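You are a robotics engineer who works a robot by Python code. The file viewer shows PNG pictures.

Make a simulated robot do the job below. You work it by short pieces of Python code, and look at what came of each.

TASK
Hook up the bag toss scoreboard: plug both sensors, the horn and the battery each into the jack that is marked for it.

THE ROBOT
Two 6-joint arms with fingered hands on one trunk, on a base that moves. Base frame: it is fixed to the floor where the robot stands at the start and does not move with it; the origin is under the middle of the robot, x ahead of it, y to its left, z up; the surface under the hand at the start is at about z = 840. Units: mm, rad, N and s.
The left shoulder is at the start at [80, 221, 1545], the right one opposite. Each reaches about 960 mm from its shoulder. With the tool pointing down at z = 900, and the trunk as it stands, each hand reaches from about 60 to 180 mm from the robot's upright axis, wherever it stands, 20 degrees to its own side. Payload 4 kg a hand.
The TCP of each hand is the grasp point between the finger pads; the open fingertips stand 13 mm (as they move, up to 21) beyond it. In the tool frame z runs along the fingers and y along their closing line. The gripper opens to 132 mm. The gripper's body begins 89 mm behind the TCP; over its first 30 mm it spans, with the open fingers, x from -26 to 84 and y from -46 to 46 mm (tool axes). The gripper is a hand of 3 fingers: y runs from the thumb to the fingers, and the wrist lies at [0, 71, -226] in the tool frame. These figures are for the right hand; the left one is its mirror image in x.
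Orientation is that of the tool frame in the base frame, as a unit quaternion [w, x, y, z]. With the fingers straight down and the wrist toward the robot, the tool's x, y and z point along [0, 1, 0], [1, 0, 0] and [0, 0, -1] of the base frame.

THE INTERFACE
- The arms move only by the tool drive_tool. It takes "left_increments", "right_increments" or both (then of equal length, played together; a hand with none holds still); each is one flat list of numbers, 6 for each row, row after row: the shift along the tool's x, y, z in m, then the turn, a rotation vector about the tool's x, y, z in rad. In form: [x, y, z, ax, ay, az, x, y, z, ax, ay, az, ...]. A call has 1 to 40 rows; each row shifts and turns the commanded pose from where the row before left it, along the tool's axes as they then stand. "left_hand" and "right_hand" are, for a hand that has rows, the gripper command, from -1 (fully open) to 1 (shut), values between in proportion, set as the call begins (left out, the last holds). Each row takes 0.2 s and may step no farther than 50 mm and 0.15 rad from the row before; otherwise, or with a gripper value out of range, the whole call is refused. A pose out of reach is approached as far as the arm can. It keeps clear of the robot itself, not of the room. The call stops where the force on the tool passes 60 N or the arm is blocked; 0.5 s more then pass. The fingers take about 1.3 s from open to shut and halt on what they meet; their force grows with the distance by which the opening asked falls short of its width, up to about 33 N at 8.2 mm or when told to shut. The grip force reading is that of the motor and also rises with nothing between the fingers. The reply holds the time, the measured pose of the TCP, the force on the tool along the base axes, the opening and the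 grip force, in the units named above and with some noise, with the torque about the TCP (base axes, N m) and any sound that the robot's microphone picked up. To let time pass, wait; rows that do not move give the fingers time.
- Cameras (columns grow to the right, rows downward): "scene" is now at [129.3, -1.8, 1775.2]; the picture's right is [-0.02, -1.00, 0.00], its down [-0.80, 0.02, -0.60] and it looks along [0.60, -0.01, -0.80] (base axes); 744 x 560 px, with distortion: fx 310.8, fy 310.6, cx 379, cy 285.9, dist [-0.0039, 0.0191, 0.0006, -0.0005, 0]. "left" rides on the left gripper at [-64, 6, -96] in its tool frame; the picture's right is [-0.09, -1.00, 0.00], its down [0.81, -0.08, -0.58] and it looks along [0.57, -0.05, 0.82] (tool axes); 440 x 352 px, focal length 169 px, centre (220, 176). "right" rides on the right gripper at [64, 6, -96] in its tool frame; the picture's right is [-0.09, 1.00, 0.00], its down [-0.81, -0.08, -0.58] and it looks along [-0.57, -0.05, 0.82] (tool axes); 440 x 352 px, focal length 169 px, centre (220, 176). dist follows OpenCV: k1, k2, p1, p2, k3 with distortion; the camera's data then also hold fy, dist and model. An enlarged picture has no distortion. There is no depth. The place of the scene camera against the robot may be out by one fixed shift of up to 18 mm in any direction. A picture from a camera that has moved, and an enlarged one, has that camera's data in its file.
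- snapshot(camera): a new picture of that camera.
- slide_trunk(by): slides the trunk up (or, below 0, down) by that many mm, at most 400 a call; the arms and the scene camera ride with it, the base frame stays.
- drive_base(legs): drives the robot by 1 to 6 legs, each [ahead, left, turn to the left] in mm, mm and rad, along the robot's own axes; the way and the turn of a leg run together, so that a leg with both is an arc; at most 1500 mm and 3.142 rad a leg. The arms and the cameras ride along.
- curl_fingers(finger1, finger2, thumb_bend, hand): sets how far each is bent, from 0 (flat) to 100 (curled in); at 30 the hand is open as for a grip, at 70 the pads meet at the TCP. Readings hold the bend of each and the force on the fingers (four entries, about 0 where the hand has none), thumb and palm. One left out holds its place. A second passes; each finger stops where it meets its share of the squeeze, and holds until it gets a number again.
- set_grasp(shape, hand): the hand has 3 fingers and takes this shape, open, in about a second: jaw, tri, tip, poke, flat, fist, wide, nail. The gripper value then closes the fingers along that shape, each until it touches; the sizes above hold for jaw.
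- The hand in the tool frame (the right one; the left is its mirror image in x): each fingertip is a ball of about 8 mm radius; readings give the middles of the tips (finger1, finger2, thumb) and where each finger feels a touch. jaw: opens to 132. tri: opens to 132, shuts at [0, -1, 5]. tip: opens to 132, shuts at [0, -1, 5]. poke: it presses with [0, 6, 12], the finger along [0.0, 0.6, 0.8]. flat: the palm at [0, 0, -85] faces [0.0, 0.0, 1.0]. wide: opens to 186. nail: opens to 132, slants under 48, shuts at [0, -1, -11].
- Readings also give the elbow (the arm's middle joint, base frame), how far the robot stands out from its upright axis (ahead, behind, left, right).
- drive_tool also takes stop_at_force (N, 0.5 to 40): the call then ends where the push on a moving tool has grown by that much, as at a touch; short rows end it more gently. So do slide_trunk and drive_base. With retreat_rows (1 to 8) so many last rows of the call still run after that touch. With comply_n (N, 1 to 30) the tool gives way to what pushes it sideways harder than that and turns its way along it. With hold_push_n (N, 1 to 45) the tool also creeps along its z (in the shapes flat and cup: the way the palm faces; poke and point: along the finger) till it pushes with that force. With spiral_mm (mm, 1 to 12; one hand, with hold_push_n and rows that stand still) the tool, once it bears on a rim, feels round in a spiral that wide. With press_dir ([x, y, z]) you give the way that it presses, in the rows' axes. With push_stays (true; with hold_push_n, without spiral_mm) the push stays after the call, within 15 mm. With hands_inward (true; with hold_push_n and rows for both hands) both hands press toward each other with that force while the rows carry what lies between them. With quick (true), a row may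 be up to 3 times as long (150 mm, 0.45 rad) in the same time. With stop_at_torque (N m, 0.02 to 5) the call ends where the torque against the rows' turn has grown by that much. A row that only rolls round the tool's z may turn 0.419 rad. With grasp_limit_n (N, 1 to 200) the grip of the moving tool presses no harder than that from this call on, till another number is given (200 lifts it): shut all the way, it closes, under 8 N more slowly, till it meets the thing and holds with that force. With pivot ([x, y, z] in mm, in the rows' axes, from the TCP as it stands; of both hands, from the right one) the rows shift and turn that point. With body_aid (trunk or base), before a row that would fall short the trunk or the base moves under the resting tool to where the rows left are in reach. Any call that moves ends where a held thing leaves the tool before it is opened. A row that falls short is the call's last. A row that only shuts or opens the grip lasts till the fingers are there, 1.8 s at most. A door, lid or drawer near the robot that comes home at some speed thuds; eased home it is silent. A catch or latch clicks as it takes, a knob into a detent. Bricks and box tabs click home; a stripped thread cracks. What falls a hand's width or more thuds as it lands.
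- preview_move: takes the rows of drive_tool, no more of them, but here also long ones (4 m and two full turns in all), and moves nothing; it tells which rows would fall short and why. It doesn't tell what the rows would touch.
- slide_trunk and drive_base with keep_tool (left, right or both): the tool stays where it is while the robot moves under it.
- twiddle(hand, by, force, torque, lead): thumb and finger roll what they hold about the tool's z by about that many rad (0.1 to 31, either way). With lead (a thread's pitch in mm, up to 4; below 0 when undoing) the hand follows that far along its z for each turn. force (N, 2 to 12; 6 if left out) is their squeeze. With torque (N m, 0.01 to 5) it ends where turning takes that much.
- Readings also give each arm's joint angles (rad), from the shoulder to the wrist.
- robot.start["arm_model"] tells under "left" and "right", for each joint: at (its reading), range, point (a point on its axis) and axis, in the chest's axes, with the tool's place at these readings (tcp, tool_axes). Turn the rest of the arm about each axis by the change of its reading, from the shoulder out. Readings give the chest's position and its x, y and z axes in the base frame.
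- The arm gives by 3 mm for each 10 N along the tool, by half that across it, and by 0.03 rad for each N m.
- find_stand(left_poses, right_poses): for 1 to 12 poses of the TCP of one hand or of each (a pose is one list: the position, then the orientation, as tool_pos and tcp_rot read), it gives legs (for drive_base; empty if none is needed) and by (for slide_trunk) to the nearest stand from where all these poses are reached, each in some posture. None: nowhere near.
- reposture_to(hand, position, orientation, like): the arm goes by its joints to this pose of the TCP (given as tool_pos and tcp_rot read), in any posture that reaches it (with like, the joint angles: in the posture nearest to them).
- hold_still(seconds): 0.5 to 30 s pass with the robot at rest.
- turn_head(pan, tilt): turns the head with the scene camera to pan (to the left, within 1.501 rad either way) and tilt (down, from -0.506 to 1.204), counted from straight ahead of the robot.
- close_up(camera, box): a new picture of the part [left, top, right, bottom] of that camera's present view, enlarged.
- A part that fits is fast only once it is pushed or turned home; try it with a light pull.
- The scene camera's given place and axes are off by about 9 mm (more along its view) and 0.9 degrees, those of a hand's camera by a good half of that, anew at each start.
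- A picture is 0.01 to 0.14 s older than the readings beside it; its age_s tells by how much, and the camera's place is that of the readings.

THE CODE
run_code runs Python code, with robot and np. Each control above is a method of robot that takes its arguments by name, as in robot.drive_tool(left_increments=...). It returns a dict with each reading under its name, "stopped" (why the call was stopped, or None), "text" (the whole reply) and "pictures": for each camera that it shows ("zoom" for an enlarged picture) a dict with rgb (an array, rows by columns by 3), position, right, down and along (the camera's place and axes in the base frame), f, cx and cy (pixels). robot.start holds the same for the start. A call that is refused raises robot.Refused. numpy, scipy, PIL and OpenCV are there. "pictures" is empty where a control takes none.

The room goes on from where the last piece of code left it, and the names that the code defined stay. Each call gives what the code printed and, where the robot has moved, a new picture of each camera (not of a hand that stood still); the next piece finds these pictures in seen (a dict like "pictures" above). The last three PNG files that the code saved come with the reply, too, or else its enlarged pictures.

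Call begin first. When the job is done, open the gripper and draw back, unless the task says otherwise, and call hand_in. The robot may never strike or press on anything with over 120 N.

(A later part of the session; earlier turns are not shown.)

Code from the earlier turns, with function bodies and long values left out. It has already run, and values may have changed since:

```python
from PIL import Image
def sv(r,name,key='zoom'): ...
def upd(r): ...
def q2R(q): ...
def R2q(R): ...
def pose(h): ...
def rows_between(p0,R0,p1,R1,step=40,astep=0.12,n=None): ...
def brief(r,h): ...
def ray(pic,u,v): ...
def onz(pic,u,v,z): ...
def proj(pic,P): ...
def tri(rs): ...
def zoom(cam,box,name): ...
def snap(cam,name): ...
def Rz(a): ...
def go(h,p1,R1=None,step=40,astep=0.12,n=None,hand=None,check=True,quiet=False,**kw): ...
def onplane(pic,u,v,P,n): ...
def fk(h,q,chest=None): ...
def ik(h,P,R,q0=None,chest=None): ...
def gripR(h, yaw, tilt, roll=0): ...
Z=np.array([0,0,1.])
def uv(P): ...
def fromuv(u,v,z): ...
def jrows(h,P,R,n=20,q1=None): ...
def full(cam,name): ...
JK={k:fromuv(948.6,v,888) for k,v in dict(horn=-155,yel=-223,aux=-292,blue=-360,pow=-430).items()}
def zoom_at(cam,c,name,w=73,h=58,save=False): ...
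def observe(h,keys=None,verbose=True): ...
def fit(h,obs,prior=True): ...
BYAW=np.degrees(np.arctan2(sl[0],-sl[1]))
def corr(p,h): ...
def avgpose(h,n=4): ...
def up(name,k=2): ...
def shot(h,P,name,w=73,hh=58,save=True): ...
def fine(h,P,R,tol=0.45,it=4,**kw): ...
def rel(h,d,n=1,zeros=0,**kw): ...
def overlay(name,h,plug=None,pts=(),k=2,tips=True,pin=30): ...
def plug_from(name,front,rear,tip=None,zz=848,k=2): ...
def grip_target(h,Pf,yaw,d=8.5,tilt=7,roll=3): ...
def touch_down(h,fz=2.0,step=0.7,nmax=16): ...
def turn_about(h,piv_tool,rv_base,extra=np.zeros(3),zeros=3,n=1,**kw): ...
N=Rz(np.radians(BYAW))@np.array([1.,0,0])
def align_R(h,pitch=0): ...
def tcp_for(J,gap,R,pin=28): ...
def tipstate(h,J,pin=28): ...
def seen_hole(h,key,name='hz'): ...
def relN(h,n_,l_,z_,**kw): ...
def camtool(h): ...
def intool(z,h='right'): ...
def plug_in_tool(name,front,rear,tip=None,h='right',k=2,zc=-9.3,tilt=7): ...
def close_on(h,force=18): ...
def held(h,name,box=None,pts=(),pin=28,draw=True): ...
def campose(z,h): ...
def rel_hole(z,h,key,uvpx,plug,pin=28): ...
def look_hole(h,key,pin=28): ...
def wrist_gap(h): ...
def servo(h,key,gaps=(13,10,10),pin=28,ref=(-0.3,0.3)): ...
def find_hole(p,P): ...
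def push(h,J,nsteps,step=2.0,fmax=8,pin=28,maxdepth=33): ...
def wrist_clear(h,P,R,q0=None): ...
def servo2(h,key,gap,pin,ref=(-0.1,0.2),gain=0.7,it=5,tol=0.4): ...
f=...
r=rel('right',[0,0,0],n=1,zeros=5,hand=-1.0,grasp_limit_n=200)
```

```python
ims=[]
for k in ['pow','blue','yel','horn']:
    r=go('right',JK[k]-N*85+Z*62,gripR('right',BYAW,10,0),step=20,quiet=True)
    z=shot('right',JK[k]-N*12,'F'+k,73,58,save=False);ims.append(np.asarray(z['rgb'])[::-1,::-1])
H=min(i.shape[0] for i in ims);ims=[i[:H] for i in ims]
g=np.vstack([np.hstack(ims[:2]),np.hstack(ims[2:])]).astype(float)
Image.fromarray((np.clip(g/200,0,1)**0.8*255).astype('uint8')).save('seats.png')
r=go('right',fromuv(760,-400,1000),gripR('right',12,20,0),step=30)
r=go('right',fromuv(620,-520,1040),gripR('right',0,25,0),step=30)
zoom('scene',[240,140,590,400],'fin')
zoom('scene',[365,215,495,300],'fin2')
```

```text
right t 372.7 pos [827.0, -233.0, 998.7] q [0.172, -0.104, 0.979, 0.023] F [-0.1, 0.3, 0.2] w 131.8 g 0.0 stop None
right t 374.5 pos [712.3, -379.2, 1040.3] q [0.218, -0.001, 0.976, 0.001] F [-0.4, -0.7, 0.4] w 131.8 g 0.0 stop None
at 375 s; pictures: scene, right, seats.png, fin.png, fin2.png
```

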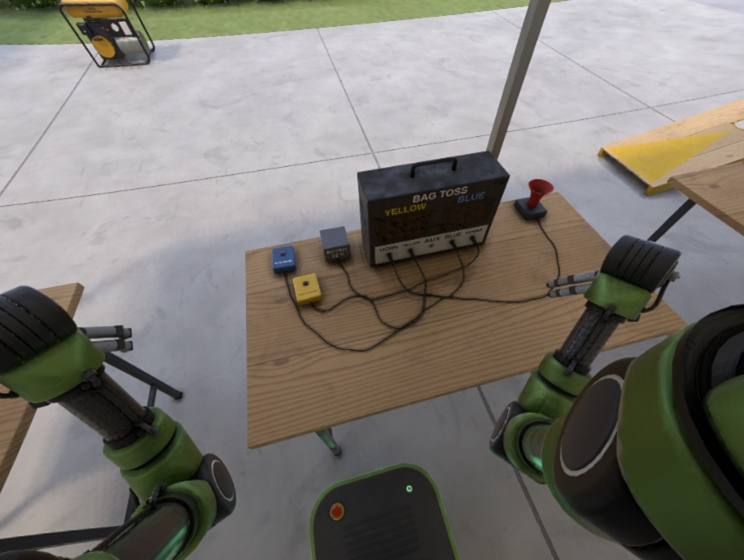

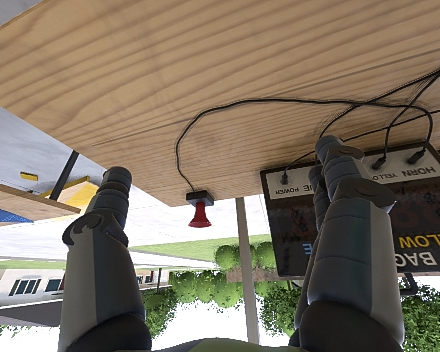

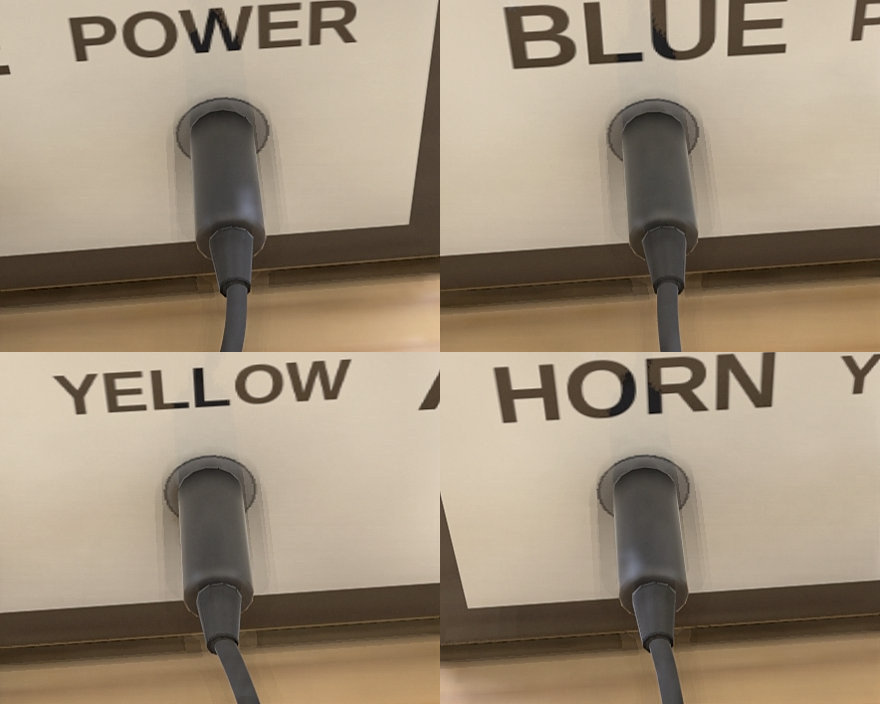

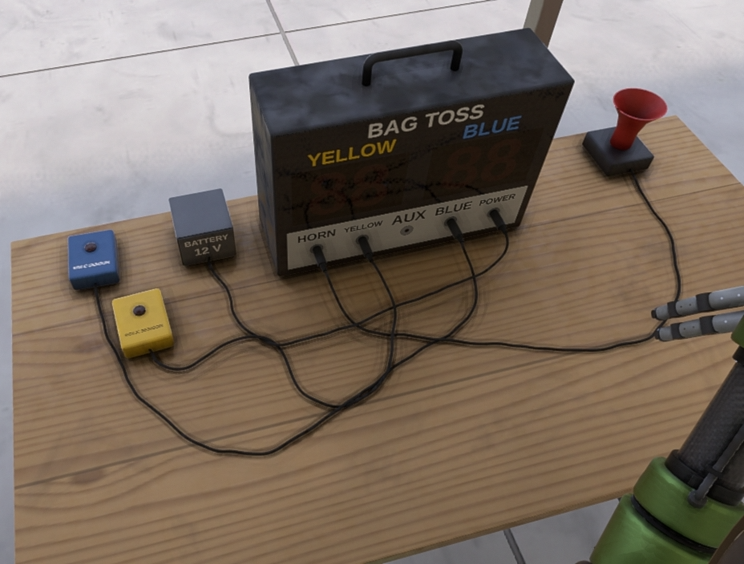

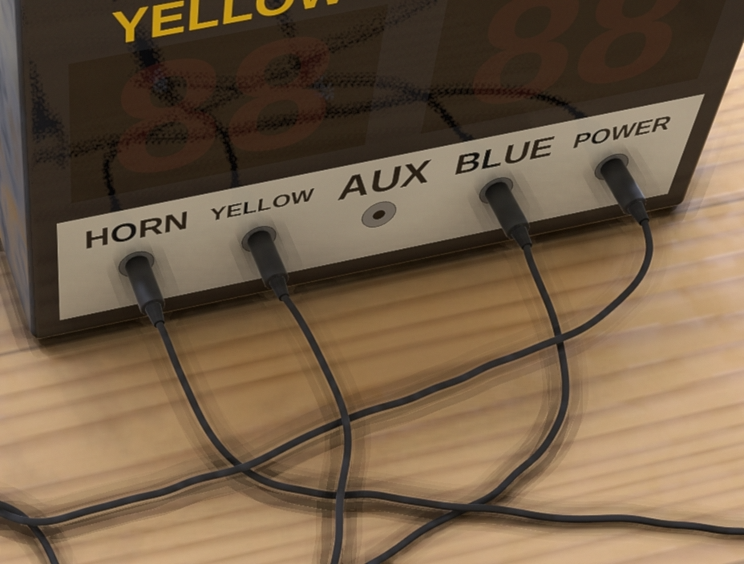

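```python
r=upd(robot.drive_tool(left_increments=[0]*36,left_hand=-1.0))
r=upd(robot.hold_still(seconds=3));brief(r,'left');brief(r,'right')
zoom('scene',[240,140,590,400],'fin')
```

```text
left t 380.4 pos [586.1, 589.0, 1106.8] q [-0.024, 0.971, 0.102, 0.213] F [-0.3, -0.5, -0.3] w 131.2 g 0.1 stop None
right t 380.4 pos [712.8, -379.0, 1040.5] q [0.215, 0.003, 0.976, -0.002] F [-0.8, -0.4, 1.0] w 131.8 g 0.0 stop None
at 380 s; pictures: scene, left, fin.png
```

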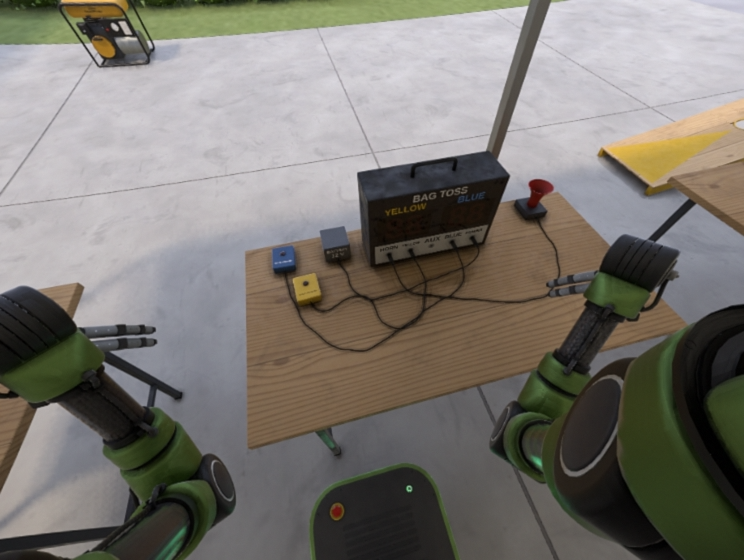

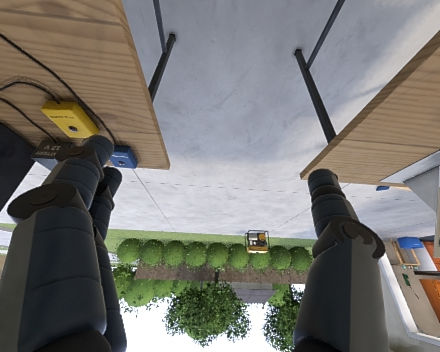

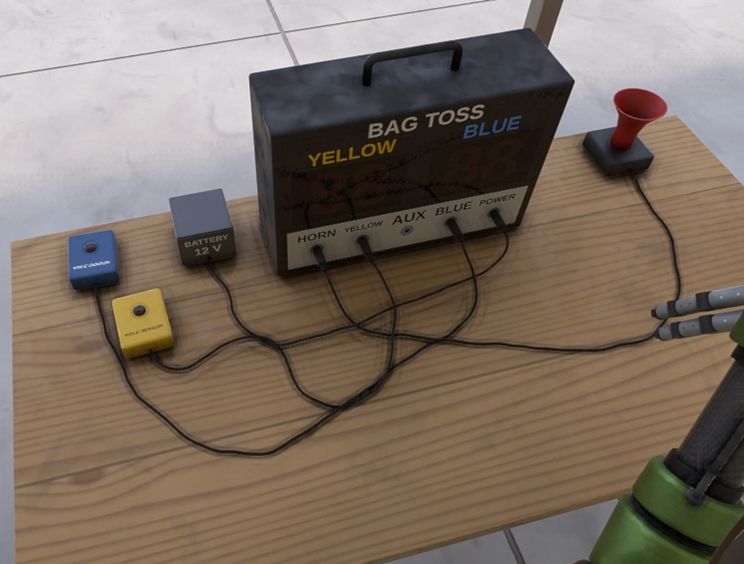

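Request:
hand_in()

```text
Handed in.
```

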